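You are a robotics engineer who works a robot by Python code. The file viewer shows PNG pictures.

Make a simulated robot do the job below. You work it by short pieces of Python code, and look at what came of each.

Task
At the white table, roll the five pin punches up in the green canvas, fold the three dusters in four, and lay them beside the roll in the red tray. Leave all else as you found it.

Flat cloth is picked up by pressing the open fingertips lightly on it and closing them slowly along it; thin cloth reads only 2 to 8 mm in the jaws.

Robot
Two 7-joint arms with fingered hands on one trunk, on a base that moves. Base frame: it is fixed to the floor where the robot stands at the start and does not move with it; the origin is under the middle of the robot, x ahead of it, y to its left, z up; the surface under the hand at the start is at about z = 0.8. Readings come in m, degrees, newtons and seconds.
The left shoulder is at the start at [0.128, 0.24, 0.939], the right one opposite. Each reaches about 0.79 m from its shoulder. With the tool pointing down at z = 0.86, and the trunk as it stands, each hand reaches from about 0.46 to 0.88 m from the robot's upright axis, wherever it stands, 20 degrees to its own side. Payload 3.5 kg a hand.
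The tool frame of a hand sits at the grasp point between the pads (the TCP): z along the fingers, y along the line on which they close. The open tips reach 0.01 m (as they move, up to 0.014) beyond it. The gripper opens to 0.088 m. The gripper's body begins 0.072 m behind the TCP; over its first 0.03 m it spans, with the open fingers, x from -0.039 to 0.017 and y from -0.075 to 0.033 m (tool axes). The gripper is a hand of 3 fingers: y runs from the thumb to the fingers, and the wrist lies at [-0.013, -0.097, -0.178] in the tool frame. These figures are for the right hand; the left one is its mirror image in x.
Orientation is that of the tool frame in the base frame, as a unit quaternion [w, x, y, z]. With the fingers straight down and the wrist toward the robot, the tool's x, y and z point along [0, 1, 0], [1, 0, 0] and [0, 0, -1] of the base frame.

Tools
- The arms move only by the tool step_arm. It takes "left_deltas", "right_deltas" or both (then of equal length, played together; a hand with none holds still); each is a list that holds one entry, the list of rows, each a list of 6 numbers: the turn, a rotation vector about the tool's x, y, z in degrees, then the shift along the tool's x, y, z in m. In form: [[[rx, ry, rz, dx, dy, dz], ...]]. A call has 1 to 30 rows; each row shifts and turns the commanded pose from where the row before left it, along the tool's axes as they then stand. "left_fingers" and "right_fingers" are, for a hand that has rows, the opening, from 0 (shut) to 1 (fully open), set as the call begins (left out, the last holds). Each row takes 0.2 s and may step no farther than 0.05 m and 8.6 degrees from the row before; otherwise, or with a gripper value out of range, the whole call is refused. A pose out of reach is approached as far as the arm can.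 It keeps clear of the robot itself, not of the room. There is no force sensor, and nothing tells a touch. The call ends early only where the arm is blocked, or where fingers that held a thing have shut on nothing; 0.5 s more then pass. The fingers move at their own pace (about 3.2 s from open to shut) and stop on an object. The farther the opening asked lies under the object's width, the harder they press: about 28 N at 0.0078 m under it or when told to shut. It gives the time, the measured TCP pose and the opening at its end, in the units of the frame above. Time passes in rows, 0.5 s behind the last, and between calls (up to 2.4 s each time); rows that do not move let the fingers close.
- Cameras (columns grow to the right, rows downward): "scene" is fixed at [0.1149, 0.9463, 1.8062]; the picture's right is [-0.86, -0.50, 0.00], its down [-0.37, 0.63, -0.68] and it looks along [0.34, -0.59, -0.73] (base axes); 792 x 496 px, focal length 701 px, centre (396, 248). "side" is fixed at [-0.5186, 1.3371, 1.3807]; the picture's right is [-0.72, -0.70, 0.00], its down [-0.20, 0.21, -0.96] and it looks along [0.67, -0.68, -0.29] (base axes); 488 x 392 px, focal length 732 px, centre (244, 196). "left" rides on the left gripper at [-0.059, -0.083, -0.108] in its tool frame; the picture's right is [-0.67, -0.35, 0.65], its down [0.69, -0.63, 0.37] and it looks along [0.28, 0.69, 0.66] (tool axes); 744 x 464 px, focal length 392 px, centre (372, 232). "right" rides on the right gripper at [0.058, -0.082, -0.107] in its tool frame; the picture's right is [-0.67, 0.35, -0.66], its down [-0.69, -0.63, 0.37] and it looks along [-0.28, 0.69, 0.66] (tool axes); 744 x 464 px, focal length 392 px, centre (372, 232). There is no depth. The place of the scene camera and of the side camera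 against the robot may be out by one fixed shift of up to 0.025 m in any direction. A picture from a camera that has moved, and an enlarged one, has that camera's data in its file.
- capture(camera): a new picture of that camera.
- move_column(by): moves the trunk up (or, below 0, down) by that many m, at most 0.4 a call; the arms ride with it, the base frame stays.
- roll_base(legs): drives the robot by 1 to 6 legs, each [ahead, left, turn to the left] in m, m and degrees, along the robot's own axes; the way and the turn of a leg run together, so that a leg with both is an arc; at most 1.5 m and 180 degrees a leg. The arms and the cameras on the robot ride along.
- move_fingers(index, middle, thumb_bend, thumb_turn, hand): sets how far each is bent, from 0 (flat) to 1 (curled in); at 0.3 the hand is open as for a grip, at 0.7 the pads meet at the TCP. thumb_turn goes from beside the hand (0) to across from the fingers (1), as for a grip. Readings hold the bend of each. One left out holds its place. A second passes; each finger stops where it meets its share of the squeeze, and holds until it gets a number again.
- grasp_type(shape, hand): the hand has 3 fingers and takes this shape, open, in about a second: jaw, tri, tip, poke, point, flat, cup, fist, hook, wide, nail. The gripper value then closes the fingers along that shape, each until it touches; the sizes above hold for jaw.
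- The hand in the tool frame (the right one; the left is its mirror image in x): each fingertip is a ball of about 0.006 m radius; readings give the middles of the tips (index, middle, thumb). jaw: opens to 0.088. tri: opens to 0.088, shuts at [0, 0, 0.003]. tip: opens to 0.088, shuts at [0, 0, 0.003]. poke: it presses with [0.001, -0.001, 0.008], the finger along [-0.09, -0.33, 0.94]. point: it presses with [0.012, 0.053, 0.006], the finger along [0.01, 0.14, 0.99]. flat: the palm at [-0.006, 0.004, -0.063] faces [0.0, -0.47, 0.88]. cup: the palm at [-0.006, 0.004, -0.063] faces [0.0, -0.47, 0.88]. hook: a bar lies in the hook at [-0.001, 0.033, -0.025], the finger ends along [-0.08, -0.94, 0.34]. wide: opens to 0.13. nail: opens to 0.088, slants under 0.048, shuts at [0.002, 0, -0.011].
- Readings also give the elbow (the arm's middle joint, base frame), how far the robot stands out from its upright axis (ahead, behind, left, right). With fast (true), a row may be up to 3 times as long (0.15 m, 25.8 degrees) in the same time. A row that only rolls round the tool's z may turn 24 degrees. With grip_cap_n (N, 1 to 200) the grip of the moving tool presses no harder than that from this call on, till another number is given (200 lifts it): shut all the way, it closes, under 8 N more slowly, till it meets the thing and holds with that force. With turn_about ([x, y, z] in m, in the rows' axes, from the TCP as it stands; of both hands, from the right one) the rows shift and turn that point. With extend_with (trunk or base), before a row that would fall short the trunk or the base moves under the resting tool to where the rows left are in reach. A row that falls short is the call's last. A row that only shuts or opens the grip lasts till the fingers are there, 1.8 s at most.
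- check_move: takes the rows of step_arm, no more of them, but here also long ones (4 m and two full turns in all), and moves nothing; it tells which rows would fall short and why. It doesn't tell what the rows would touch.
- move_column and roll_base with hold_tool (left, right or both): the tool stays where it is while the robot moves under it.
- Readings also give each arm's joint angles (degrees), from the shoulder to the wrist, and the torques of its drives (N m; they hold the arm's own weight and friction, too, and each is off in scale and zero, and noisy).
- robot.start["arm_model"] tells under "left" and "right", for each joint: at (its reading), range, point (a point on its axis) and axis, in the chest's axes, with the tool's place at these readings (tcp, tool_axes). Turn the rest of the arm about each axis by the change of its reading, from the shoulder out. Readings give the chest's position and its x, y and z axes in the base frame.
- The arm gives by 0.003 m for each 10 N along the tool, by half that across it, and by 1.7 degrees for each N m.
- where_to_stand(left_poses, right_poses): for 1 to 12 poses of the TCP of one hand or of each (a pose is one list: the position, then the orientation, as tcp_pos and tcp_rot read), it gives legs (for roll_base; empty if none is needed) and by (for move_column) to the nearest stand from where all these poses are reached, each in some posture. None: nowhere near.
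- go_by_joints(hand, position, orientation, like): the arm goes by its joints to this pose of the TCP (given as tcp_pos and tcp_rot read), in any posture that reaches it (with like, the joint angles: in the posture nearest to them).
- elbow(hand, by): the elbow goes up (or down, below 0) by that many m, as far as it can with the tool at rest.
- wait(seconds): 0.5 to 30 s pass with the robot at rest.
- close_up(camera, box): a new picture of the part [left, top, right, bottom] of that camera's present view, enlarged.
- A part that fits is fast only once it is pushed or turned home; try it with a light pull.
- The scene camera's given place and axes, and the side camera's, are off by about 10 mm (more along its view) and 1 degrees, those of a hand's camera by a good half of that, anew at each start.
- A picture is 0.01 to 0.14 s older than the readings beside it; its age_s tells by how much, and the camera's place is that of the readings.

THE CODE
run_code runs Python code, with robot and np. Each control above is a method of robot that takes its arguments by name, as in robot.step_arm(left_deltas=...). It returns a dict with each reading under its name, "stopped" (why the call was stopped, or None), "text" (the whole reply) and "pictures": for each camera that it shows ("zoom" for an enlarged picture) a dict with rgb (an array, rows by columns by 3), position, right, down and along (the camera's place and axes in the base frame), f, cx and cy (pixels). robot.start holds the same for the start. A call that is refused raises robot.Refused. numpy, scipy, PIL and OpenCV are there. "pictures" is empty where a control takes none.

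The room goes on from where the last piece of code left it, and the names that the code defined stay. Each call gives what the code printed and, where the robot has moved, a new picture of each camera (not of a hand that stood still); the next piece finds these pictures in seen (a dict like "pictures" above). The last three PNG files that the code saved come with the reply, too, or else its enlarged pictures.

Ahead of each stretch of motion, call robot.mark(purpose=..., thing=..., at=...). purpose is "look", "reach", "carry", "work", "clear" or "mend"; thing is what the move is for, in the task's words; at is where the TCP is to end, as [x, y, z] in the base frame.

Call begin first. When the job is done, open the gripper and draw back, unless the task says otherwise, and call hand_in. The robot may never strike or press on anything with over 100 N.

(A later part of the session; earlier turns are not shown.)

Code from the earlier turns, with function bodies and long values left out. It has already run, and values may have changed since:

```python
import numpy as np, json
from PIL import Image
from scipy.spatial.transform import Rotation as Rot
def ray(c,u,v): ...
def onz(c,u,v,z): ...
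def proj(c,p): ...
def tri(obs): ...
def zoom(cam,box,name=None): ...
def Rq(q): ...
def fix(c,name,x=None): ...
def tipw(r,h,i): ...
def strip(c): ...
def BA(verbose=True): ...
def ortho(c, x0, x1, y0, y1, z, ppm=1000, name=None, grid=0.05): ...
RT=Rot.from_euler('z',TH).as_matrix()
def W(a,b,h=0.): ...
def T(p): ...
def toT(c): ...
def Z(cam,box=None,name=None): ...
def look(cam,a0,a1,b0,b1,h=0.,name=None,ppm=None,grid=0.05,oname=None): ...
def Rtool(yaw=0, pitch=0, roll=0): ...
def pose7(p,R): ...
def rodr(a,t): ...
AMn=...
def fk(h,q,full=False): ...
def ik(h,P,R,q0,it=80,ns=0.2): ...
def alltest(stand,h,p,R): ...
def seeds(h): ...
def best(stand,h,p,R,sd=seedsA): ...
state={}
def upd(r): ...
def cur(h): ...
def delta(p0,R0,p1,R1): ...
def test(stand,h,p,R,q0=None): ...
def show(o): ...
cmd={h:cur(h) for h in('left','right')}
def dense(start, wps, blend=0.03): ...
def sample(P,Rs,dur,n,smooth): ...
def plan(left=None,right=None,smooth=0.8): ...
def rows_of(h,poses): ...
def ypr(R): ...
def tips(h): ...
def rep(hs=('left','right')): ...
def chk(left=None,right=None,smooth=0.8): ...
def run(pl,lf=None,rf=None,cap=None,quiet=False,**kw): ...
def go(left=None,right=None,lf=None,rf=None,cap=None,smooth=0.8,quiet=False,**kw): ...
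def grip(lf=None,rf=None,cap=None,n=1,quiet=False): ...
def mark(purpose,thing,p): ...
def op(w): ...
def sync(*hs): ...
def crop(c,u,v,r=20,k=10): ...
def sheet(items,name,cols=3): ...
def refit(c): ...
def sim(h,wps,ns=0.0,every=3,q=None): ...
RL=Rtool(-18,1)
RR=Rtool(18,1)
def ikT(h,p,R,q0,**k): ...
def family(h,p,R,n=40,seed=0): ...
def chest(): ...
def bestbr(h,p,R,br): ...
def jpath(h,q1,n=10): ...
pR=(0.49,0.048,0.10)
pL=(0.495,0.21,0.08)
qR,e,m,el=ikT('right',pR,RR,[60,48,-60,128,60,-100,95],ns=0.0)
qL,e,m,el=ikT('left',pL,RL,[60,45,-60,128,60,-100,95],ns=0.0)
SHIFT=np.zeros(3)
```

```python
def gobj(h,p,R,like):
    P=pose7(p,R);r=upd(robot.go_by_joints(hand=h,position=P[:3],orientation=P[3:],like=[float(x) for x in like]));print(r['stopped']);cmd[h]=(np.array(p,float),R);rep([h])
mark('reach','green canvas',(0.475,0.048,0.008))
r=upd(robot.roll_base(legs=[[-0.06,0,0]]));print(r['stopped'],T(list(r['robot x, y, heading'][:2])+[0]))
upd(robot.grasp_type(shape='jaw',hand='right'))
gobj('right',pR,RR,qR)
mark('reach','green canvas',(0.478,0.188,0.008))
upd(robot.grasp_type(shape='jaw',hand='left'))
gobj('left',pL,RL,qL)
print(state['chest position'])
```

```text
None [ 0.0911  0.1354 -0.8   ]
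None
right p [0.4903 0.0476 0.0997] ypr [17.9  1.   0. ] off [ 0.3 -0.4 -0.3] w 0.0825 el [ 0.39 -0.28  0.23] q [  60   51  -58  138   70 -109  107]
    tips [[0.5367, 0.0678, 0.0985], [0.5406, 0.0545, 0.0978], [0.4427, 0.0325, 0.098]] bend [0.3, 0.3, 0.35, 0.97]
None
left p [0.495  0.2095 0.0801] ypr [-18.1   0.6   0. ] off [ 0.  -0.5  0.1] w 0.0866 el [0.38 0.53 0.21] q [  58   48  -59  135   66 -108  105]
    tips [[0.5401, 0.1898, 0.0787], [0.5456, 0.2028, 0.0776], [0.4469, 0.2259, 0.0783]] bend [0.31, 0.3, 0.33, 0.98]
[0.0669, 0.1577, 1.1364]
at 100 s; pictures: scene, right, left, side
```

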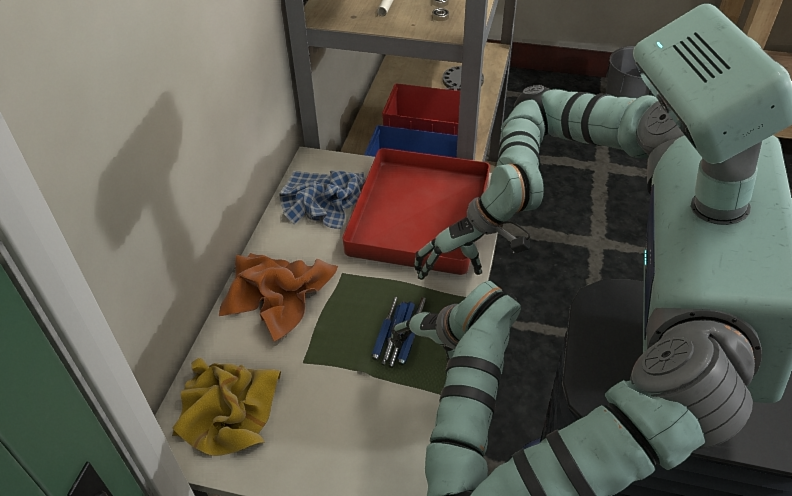

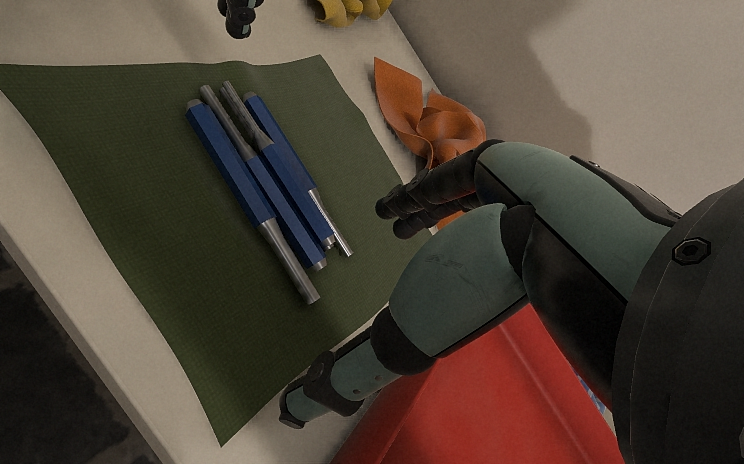

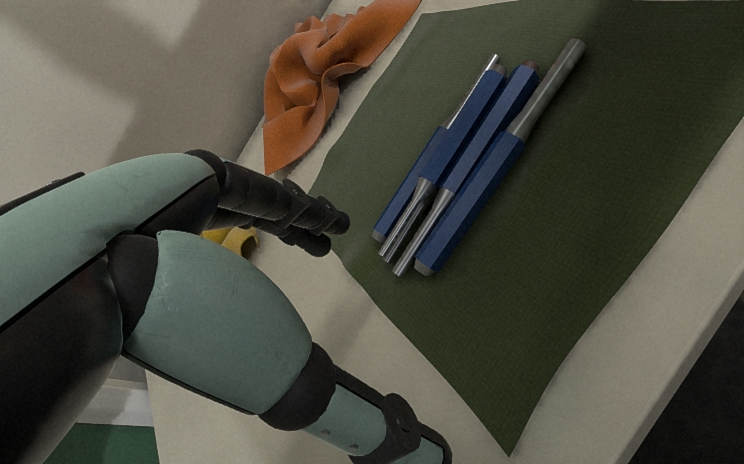

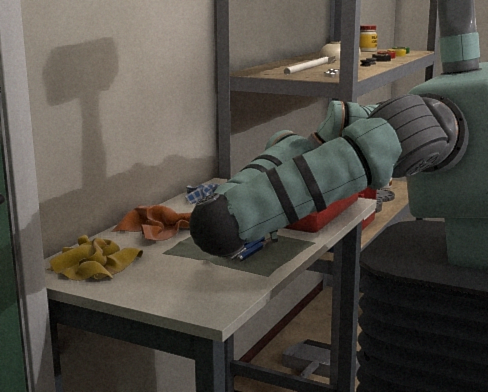

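```python
HL=Z('left');HR=Z('right')
a=ortho(HL,0.42,0.62,-0.02,0.26,0.001,2500,None,0.02);b=ortho(HR,0.42,0.62,-0.02,0.26,0.001,2500,None,0.02)
Image.fromarray(np.vstack([np.array(a),np.array(b)])).save('z1.png')
wl=[((0.483,0.188,0.03),RL,0.018),((0.483,0.188,0.0075),RL,0.008)];wr=[((0.4765,0.048,0.03),RR,0.018),((0.4765,0.048,0.0075),RR,0.008)]
r=chk(left=wl,right=wr)
if 'every row' in r['text']: go(left=wl,right=wr,lf=op(0.032),rf=op(0.032),cap=200)
```

```text
9 rows: every row is in reach
left fingertips at the last pose, as now bent (base frame): [[0.46, 0.309, 0.806], [0.462, 0.323, 0.805], [0.361, 0.317, 0.806]]
right fingertips at the last pose, as now bent (base frame): [[0.483, 0.211, 0.806], [0.491, 0.2, 0.805], [0.403, 0.151, 0.806]]
left p [0.4828 0.187  0.0104] ypr [-18.    0.6   0. ] off [-0.2 -1.   2.9] w 0.0308 el [0.37 0.51 0.17] q [  51   41  -66  128   51 -103  103]
    tips [[0.5021, 0.1751, 0.0068], [0.507, 0.1877, 0.0075], [0.4613, 0.1944, 0.007]] bend [0.55, 0.56, 0.56, 1.0]
right p [0.4762 0.0474 0.0096] ypr [17.9  1.   0. ] off [-0.3 -0.6  2.1] w 0.0312 el [ 0.35 -0.28  0.18] q [ 48  47 -66 132  48 -99 101]
    tips [[0.496, 0.0591, 0.0061], [0.4987, 0.046, 0.007], [0.4554, 0.0406, 0.0074]] bend [0.55, 0.55, 0.56, 1.0]
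at 102 s; pictures: scene, right, left, side, z1.png
```

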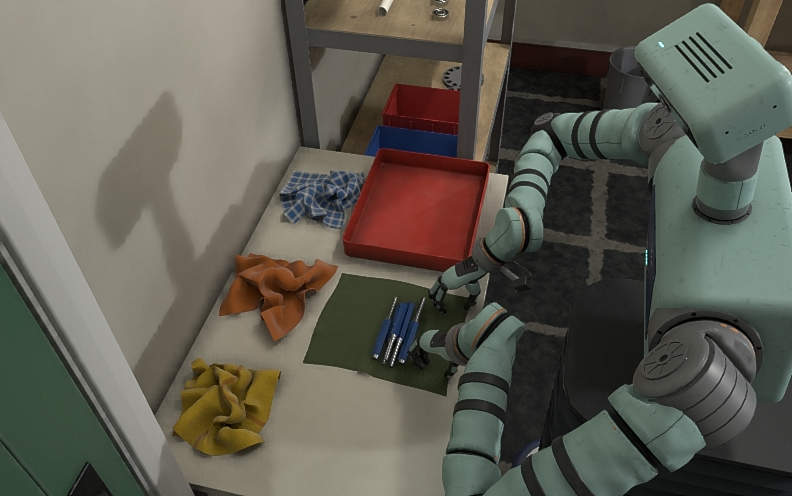

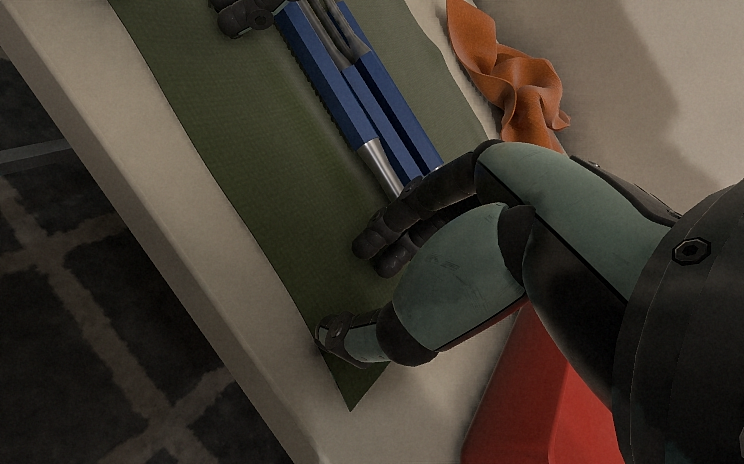

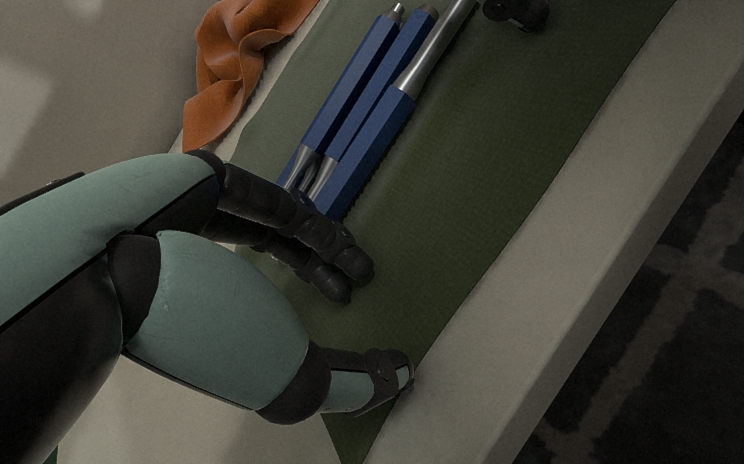

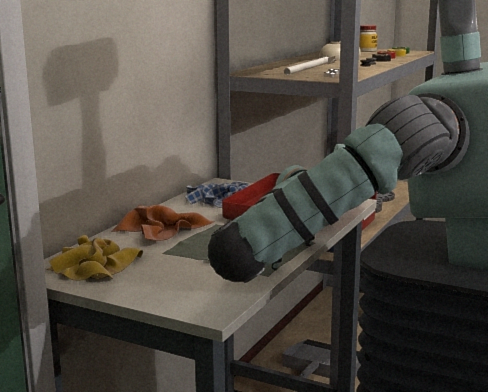

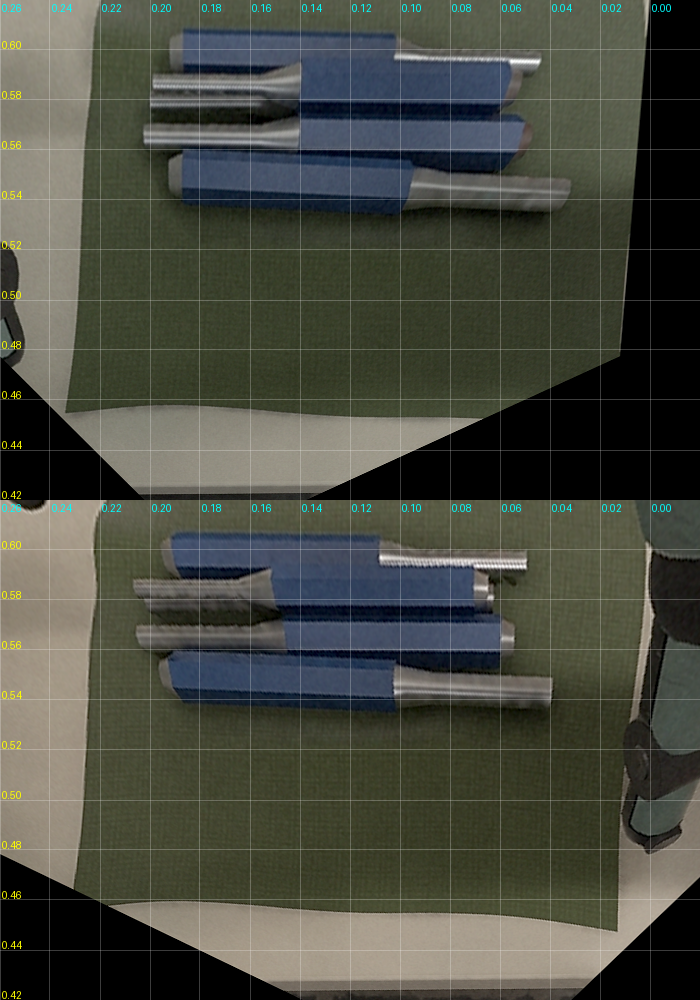

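```python
def slide(h,d,hh,n):
    p,R=cmd[h];y=R[:,1].copy();y[2]=0;y/=np.linalg.norm(y)
    return [(np.r_[(p+y*d*min(1,(i+1)/n))[:2],hh],R) for i in range(n)]
run({'left':slide('left',0.013,0.009,5),'right':slide('right',0.013,0.0083,5)},lf=0,rf=0)
a=Z('left',[250,200,550,420],'z1.png');b=Z('right',[200,200,500,420],'z2.png');c=Z('scene',[380,270,500,400],'z3.png')
```

```text
left p [0.495  0.1835 0.0113] ypr [-18.    0.6   0. ] off [-0.3 -0.5  2.3] w 0.0 el [0.37 0.51 0.17] q [  52   41  -66  126   51 -101  101]
    tips [[0.4949, 0.1787, 0.0084], [0.4995, 0.1912, 0.0073], [0.49, 0.1871, 0.0075]] bend [0.7, 0.71, 0.7, 1.0]
right p [0.489  0.0512 0.0098] ypr [17.9  1.  -0.1] off [ 0.1 -0.8  1.5] w 0.0015 el [ 0.35 -0.28  0.18] q [ 49  46 -65 130  49 -98  99]
    tips [[0.4924, 0.0575, 0.0069], [0.4955, 0.0442, 0.0066], [0.4784, 0.047, 0.007]] bend [0.7, 0.71, 0.67, 1.0]
at 105 s; pictures: scene, right, left, side, z1.png, z2.png, z3.png
```

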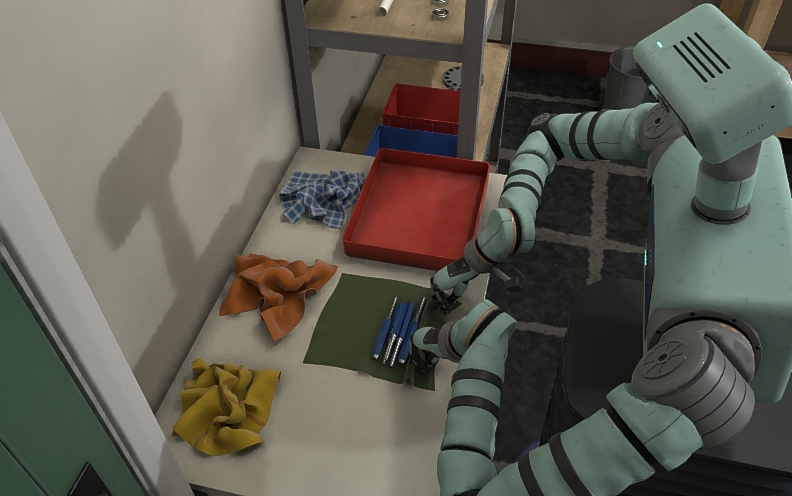

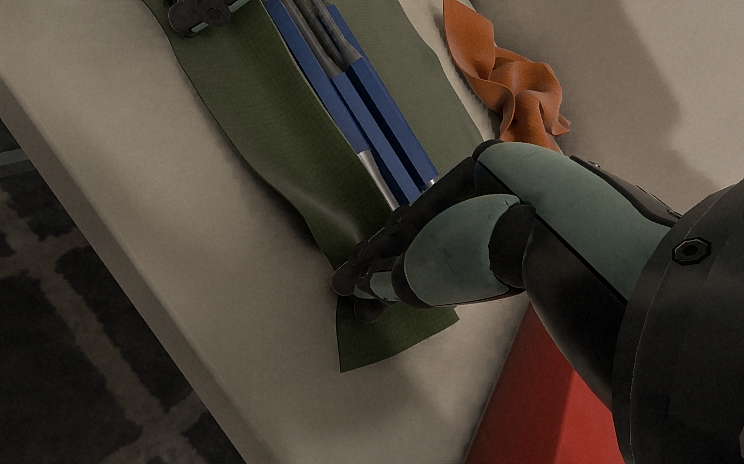

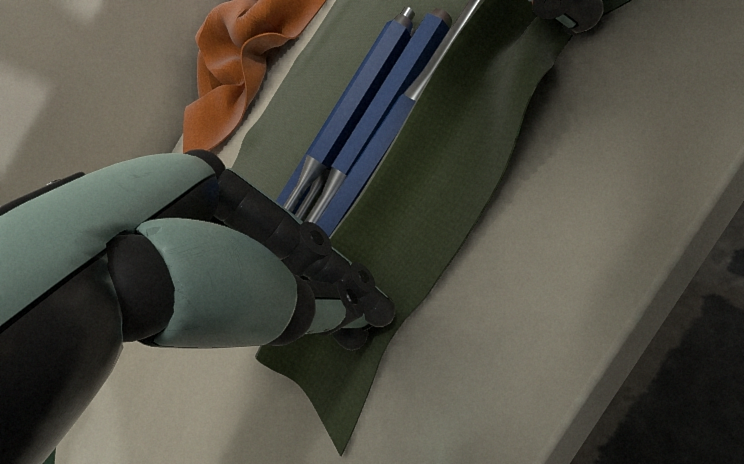

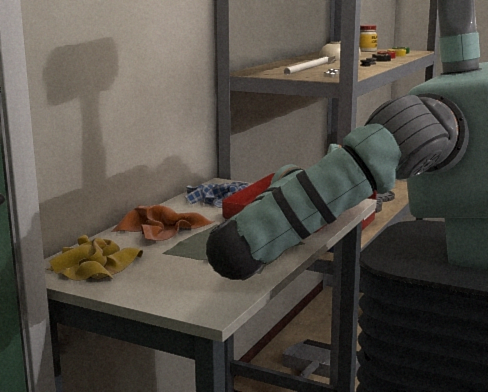

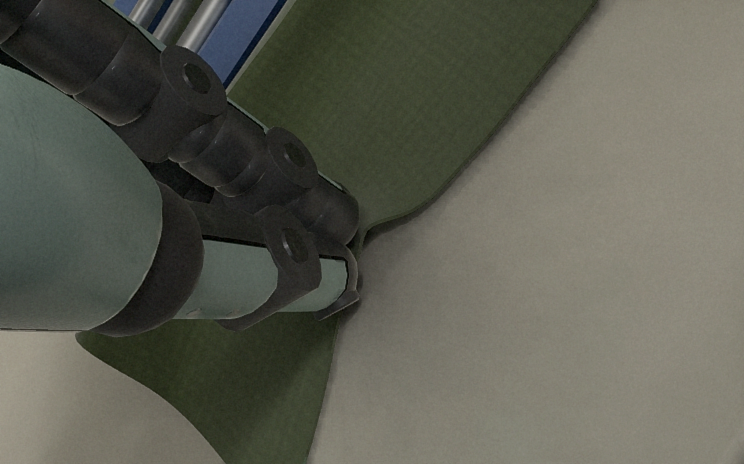

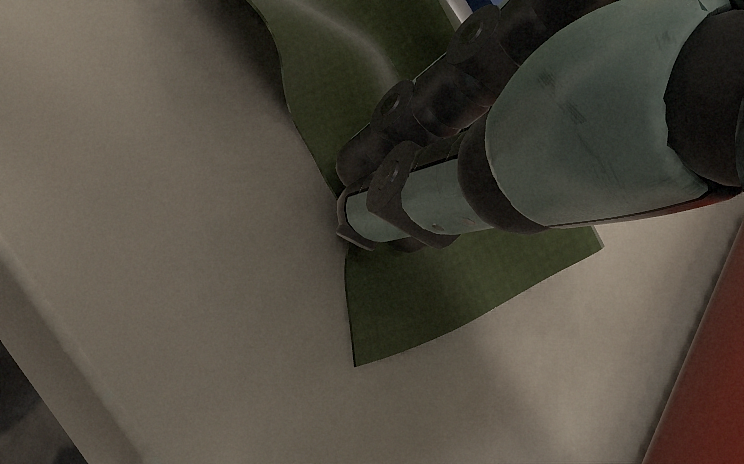

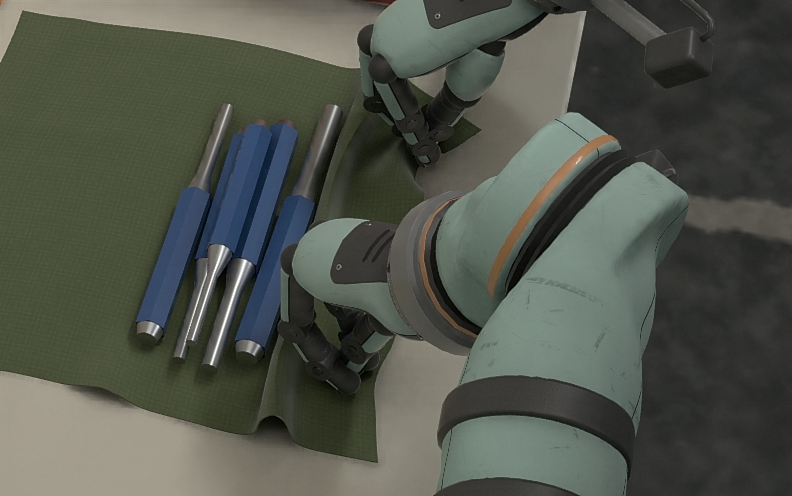

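```python
r=robot.capture(camera='left');print(r.keys());print(r['text'])
a=Z('left',[280,240,460,400],'z1.png');b=Z('right',[270,220,450,380],'z2.png');c=Z('scene',[405,335,455,385],'z3.png')
```

```text
dict_keys(['stopped', 'text', 'taken', 'pictures'])
taken
at 110 s; pictures: z1.png, z2.png, z3.png
```

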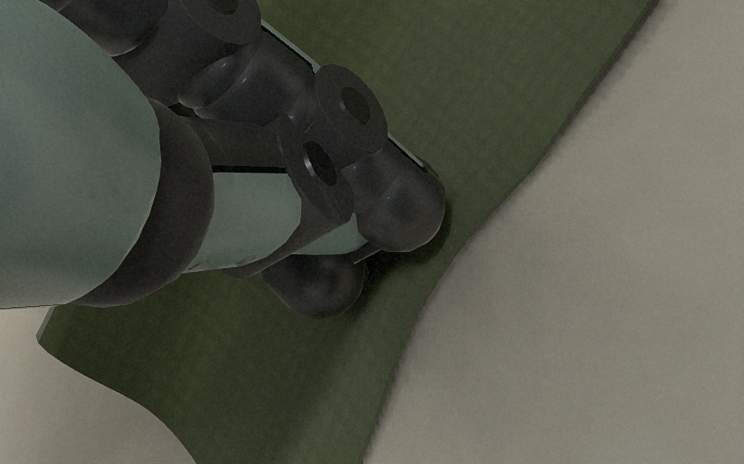

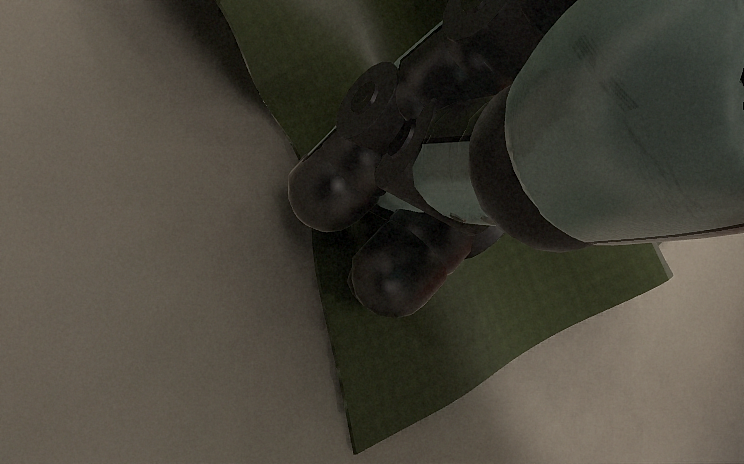

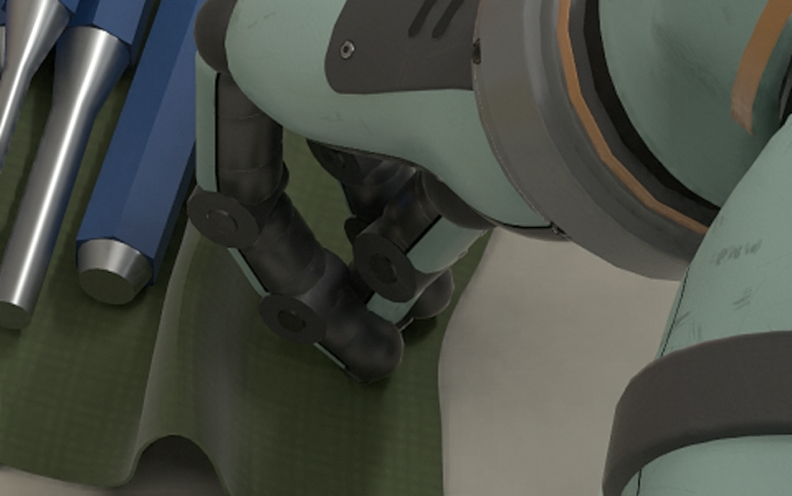

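```python
mark('mend','green canvas',(0.493,0.12,0.008))
RL=Rtool(-18,-0.8);RR=Rtool(18,-0.8)
go(left=[((0.494,0.184,0.02),RL,0.012)],right=[((0.489,0.051,0.02),RR,0.012)],lf=op(0.034),rf=op(0.034),smooth=0.3)
HL=Z('left');HR=Z('right')
a=ortho(HL,0.42,0.58,-0.02,0.26,0.001,3200,None,0.02);b=ortho(HR,0.42,0.58,-0.02,0.26,0.001,3200,None,0.02)
Image.fromarray(np.vstack([np.array(a),np.array(b)])).save('z1.png')
c=Z('scene',[380,270,500,400],'z3.png')
```

```text
left p [0.4946 0.1842 0.0201] ypr [-18.   -0.6  -0.1] off [0.6 0.2 0.1] w 0.0331 el [0.38 0.51 0.17] q [  53   41  -65  127   55 -103  102]
    tips [[0.5141, 0.1724, 0.0174], [0.5191, 0.1858, 0.0171], [0.4714, 0.1918, 0.0179]] bend [0.55, 0.54, 0.56, 1.0]
right p [0.4892 0.0506 0.02  ] ypr [17.9 -0.9  0.2] off [ 0.2 -0.4 -0. ] w 0.0331 el [ 0.36 -0.27  0.18] q [  51   47  -64  130   55 -100  100]
    tips [[0.5097, 0.063, 0.0164], [0.514, 0.048, 0.0166], [0.4663, 0.0431, 0.0174]] bend [0.55, 0.55, 0.55, 1.0]
at 113 s; pictures: scene, right, left, side, z1.png, z3.png
```

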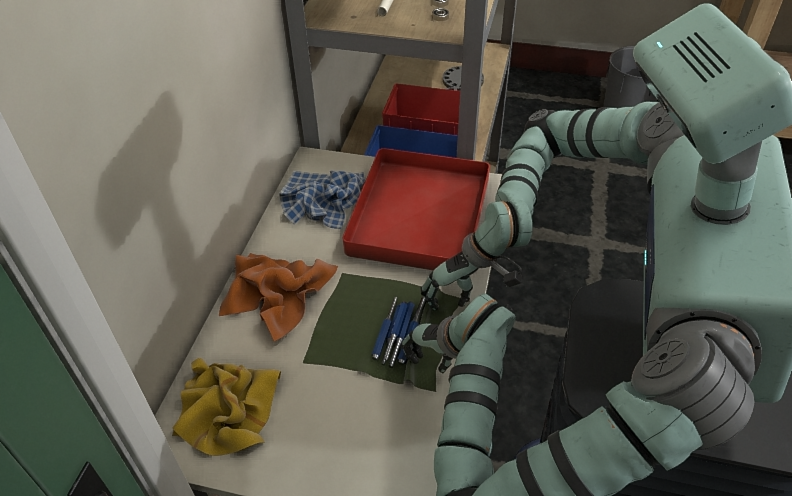

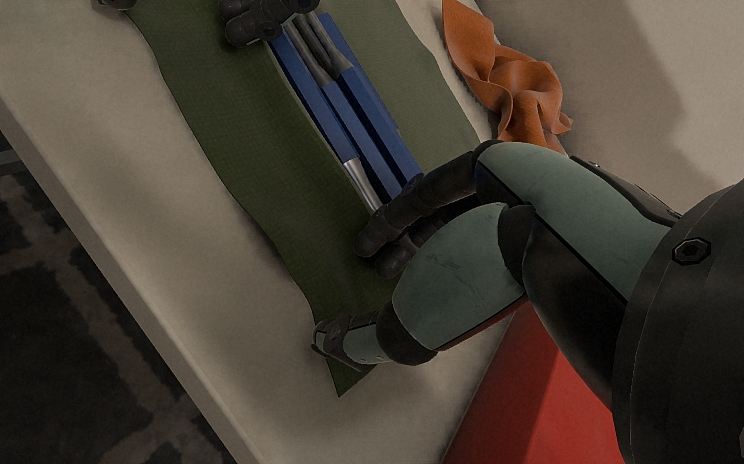

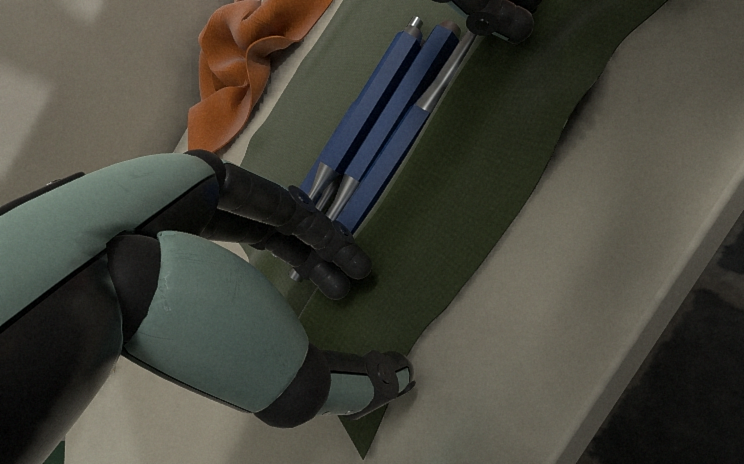

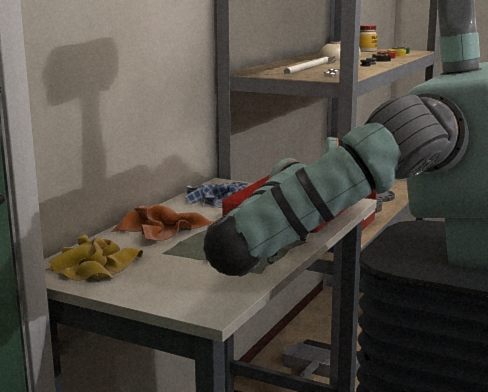

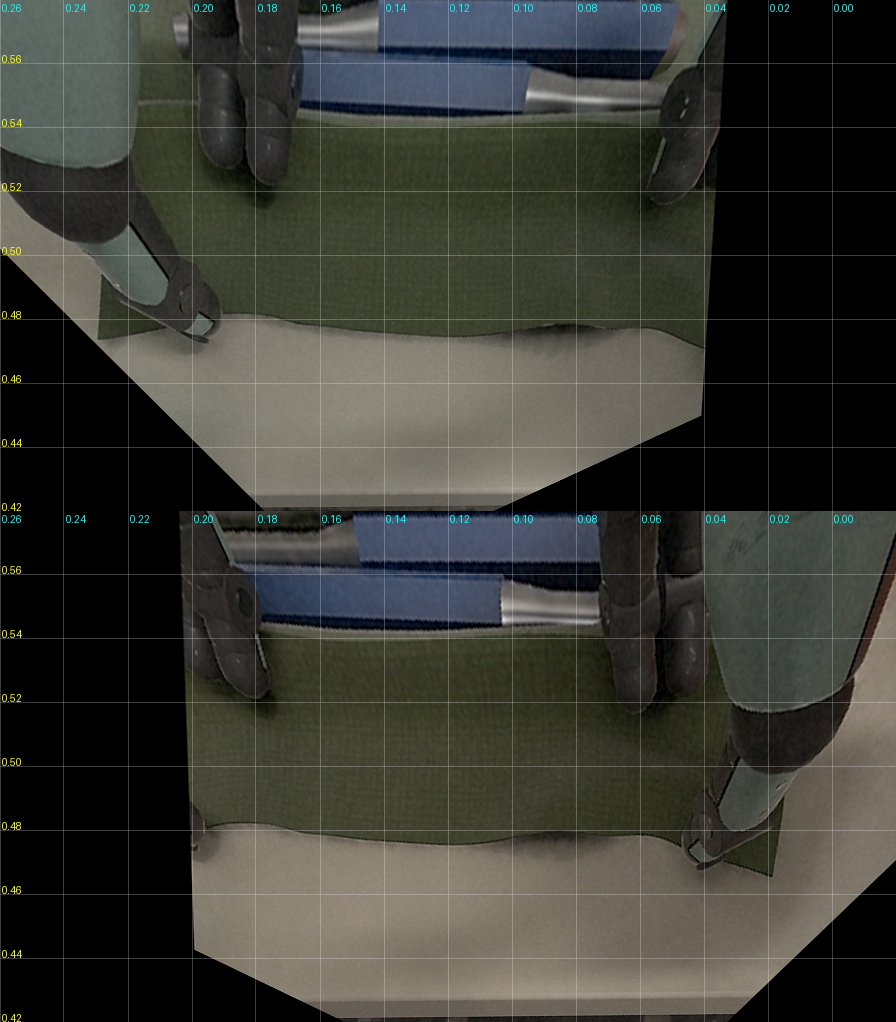

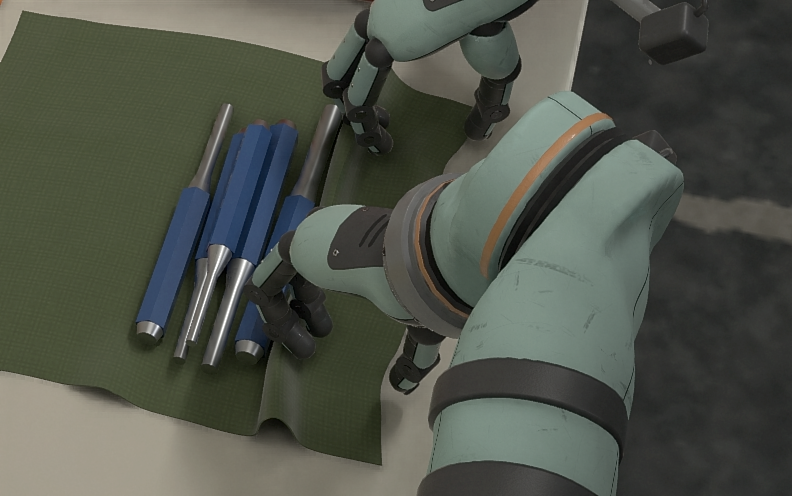

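```python
RL=Rtool(-18,-0.3);RR=Rtool(18,-0.1)
go(left=[((0.496,0.184,0.0072),RL,0.008)],right=[((0.488,0.051,0.0072),RR,0.008)],smooth=0.3)
r=grip(lf=0,rf=0,cap=7)
a=Z('left',[280,240,460,400],'z1.png');b=Z('right',[270,220,450,380],'z2.png');c=Z('scene',[380,270,500,400],'z3.png')
```

```text
left p [0.4958 0.1838 0.0099] ypr [-18.1  -0.2  -0.1] off [-0.2 -0.2  2.7] w 0.0338 el [0.37 0.51 0.17] q [  52   41  -65  126   52 -101  101]
    tips [[0.5152, 0.1719, 0.0073], [0.5202, 0.1853, 0.007], [0.4726, 0.1915, 0.0076]] bend [0.55, 0.55, 0.56, 1.0]
right p [0.488  0.051  0.0093] ypr [17.9 -0.3  0.1] off [-0.  -0.   2.1] w 0.0334 el [ 0.36 -0.27  0.18] q [ 50  46 -65 130  51 -98  99]
    tips [[0.5086, 0.0634, 0.0059], [0.512, 0.0489, 0.0061], [0.4652, 0.0434, 0.0064]] bend [0.55, 0.55, 0.56, 1.0]
left p [0.4962 0.1834 0.0111] ypr [-18.1  -0.2  -0.1] off [ 0.2 -0.6  3.9] w 0.0 el [0.37 0.51 0.17] q [  52   40  -65  126   53 -101  101]
    tips [[0.4994, 0.1786, 0.0064], [0.5002, 0.1917, 0.0069], [0.489, 0.1856, 0.0067]] bend [0.68, 0.71, 0.32, 1.0]
right p [0.4881 0.0518 0.01  ] ypr [18.  -0.3  0.3] off [0.1 0.8 2.8] w 0.0 el [ 0.36 -0.27  0.18] q [ 50  46 -64 129  51 -98  99]
    tips [[0.4906, 0.0578, 0.006], [0.4931, 0.0445, 0.0061], [0.4816, 0.0486, 0.0076]] bend [0.7, 0.71, 0.7, 1.0]
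at 118 s; pictures: scene, right, left, side, z1.png, z2.png, z3.png
```

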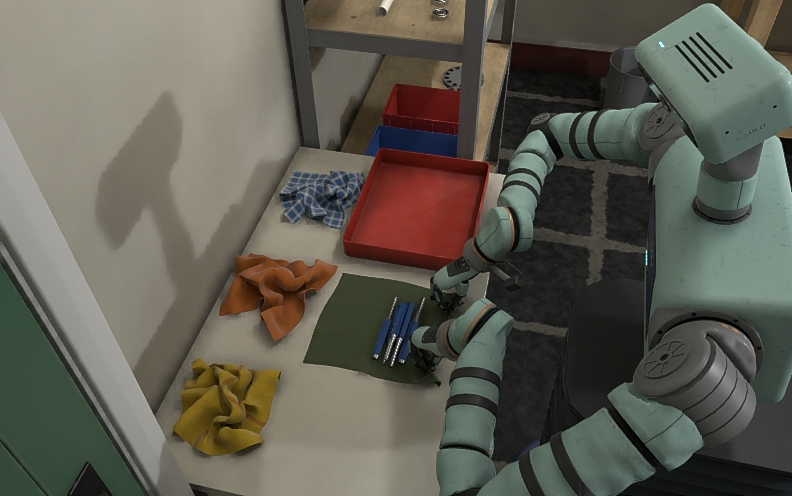

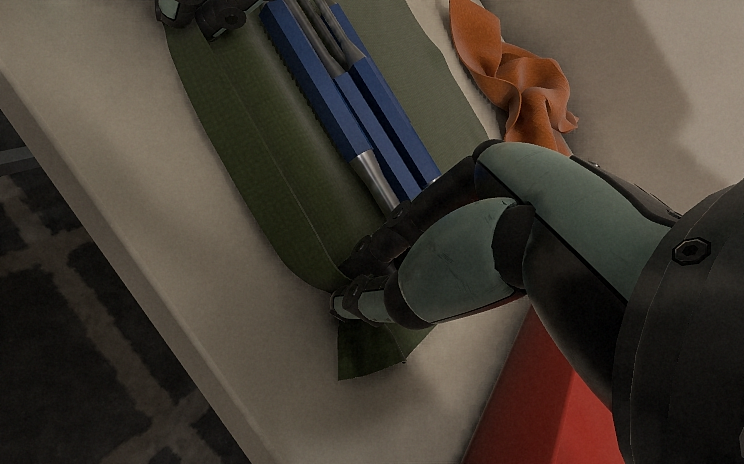

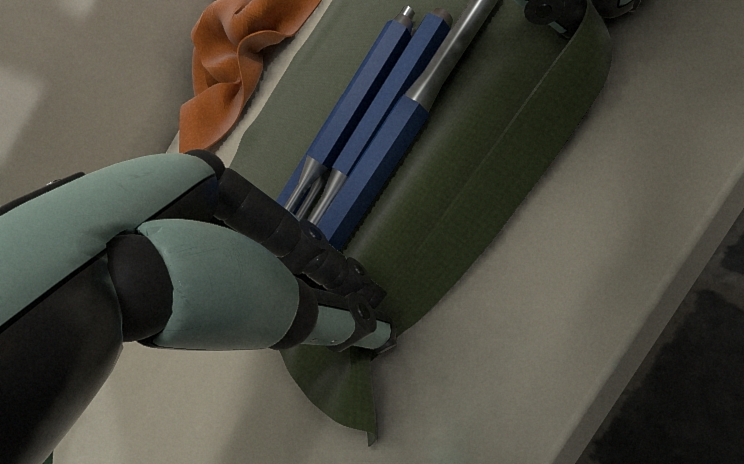

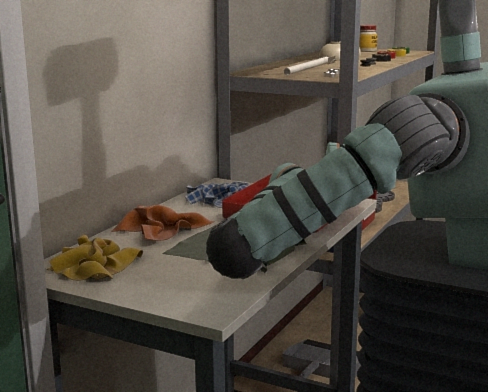

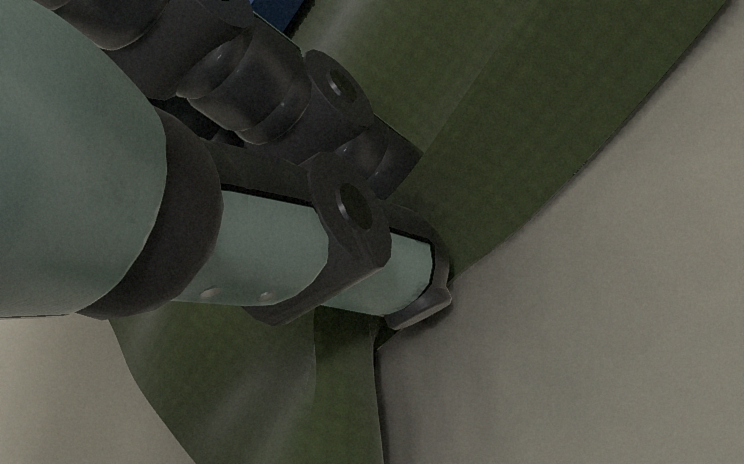

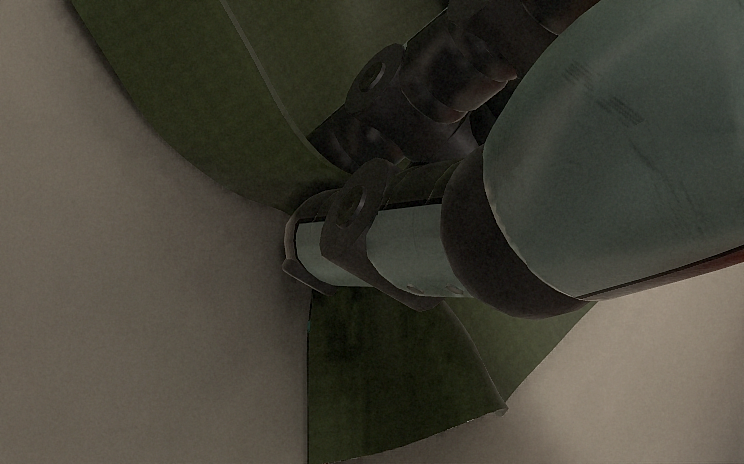

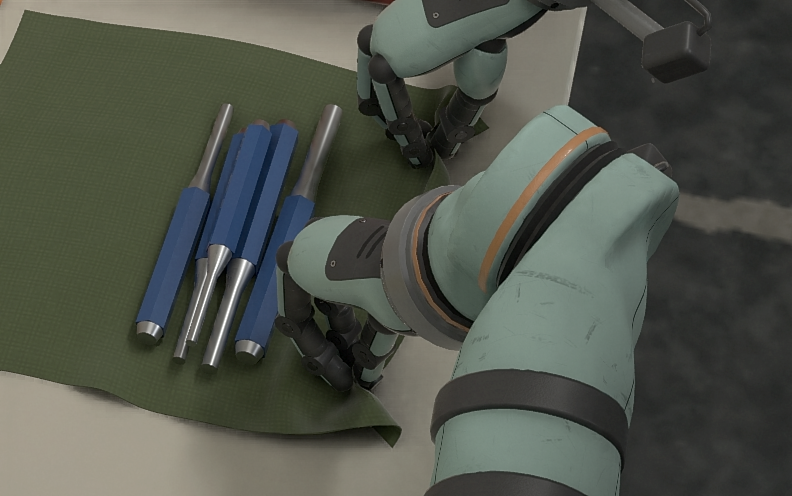

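```python
def Rb(phi,R): return Rot.from_euler('y',phi,degrees=True).as_matrix()@R
RL0=Rtool(-18);RR0=Rtool(18)
def both(seq,bl,br,RL_=None,RR_=None,dl=0.0,dr=0.0):
    RL_=RL0 if RL_ is None else RL_;RR_=RR0 if RR_ is None else RR_
    return ([((a+dl,bl,h),Rb(f,RL_),s) for a,h,f,s in seq],[((a+dr,br,h),Rb(f,RR_),s) for a,h,f,s in seq])
seq=[(0.497,0.028,3,0.012),(0.515,0.048,8,0.015),(0.545,0.052,16,0.015),(0.572,0.046,22,0.012)]
wl,wr=both(seq,0.183,0.052,dl=0.002,dr=-0.002)
r=chk(left=wl,right=wr)
mark('work','green canvas',(0.6,0.118,0.035))
go(left=wl,right=wr)
c=Z('scene',[350,265,480,400],'z3.png');d=look('side',0.50,0.66,0.0,0.24,0.01,'z2.png')
```

```text
10 rows: every row is in reach
left fingertips at the last pose, as now bent (base frame): [[0.502, 0.331, 0.842], [0.5, 0.344, 0.841], [0.492, 0.336, 0.845]]
right fingertips at the last pose, as now bent (base frame): [[0.531, 0.214, 0.842], [0.538, 0.202, 0.841], [0.527, 0.205, 0.846]]
left p [0.5743 0.1831 0.0464] ypr [-19.4 -20.7  -7. ] off [0.3 0.1 0.4] w 0.0 el [0.42 0.48 0.23] q [ 66  38 -57  99  89 -97  82]
    tips [[0.5766, 0.178, 0.0412], [0.5753, 0.1912, 0.04], [0.5675, 0.1856, 0.0446]] bend [0.68, 0.71, 0.32, 1.0]
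right p [0.5704 0.0523 0.0465] ypr [ 19.4 -20.5   7.2] off [0.4 0.3 0.5] w 0.0 el [ 0.41 -0.24  0.23] q [ 65  43 -57 102  90 -95  79]
    tips [[0.57, 0.0582, 0.0418], [0.5725, 0.0441, 0.0412], [0.5635, 0.0491, 0.0467]] bend [0.7, 0.71, 0.7, 1.0]
at 122 s; pictures: scene, right, left, side, z3.png, z2.png
```

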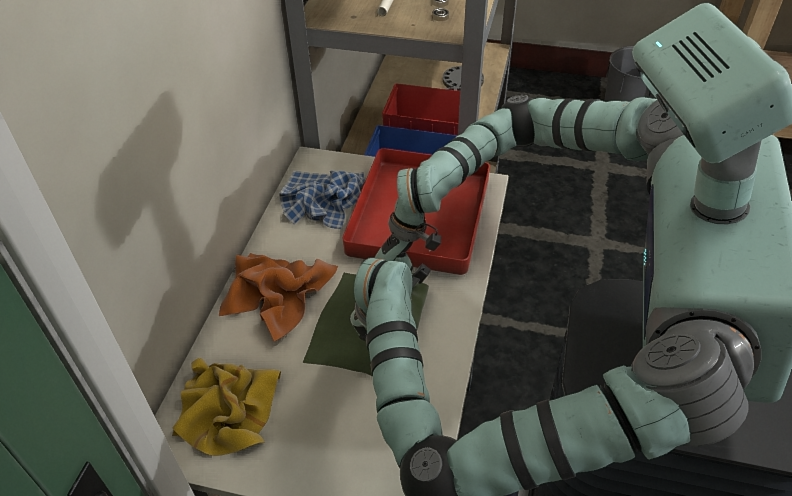

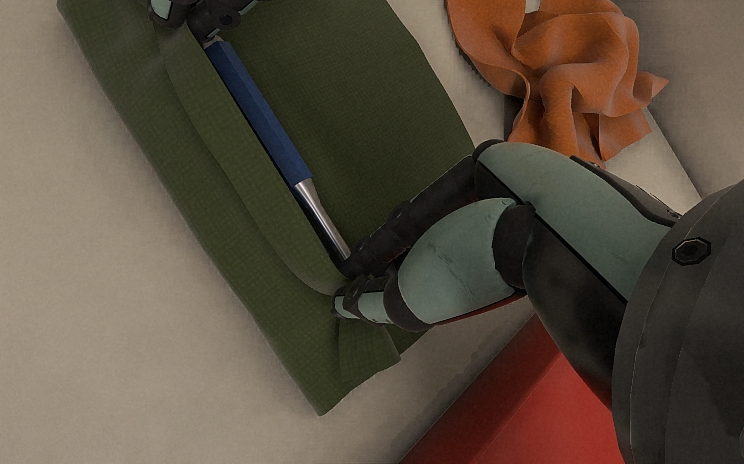

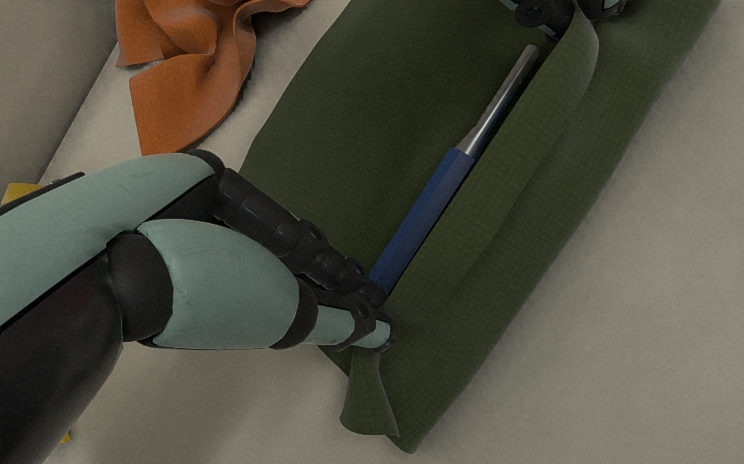

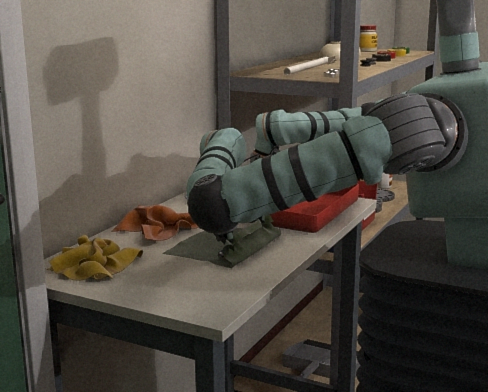

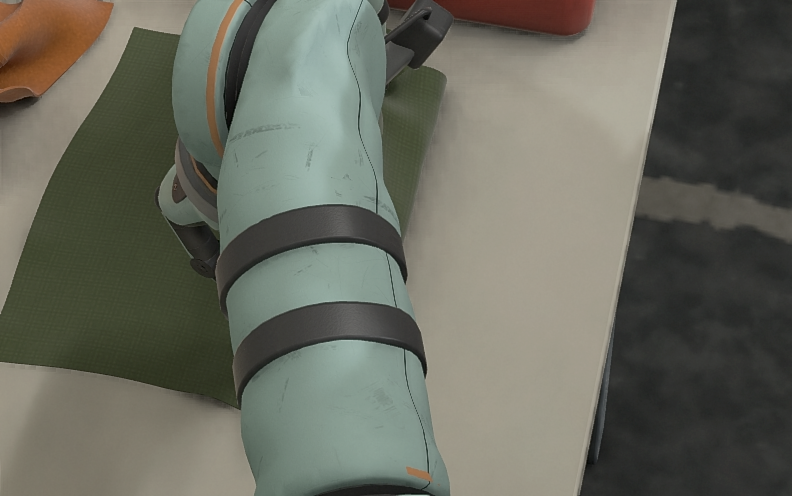

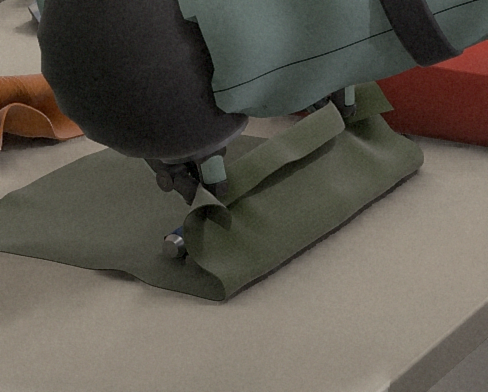

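```python
def two(a0,a1,b0,b1,h,name,ppm=3200,grid=0.02):
    global HL,HR
    HL=Z('left');HR=Z('right')
    a=ortho(HL,a0,a1,b0,b1,h,ppm,None,grid);b=ortho(HR,a0,a1,b0,b1,h,ppm,None,grid)
    Image.fromarray(np.vstack([np.array(a),np.array(b)])).save(name)
two(0.50,0.66,-0.02,0.26,0.012,'z0.png')
seq=[(0.592,0.041,30,0.01),(0.608,0.035,36,0.01)]
wl,wr=both(seq,0.183,0.052,dl=0.002,dr=-0.002)
r=chk(left=wl,right=wr)
go(left=wl,right=wr,smooth=0.5)
two(0.50,0.66,-0.02,0.26,0.012,'z1.png')
d=look('side',0.52,0.66,0.1,0.24,0.01,'z2.png')
```

```text
6 rows: every row is in reach
left fingertips at the last pose, as now bent (base frame): [[0.537, 0.341, 0.83], [0.533, 0.354, 0.829], [0.528, 0.346, 0.835]]
right fingertips at the last pose, as now bent (base frame): [[0.565, 0.224, 0.831], [0.571, 0.211, 0.83], [0.561, 0.215, 0.837]]
left p [0.6098 0.1828 0.0349] ypr [-21.8 -33.8 -12.6] off [-0.2 -0.2 -0.1] w 0.0 el [0.44 0.43 0.23] q [  71   30  -56   73  104 -101   68]
    tips [[0.6108, 0.1777, 0.0293], [0.6092, 0.1909, 0.0284], [0.6028, 0.1853, 0.0348]] bend [0.68, 0.71, 0.32, 1.0]
right p [0.6062 0.0522 0.0353] ypr [ 22.1 -33.8  12.7] off [0.2 0.2 0.3] w 0.0 el [ 0.43 -0.19  0.24] q [  70   35  -57   77  106 -100   66]
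    tips [[0.6047, 0.0581, 0.0309], [0.6071, 0.0442, 0.0296], [0.5995, 0.049, 0.0372]] bend [0.7, 0.71, 0.7, 1.0]
at 130 s; pictures: scene, right, left, side, z0.png, z1.png, z2.png
```

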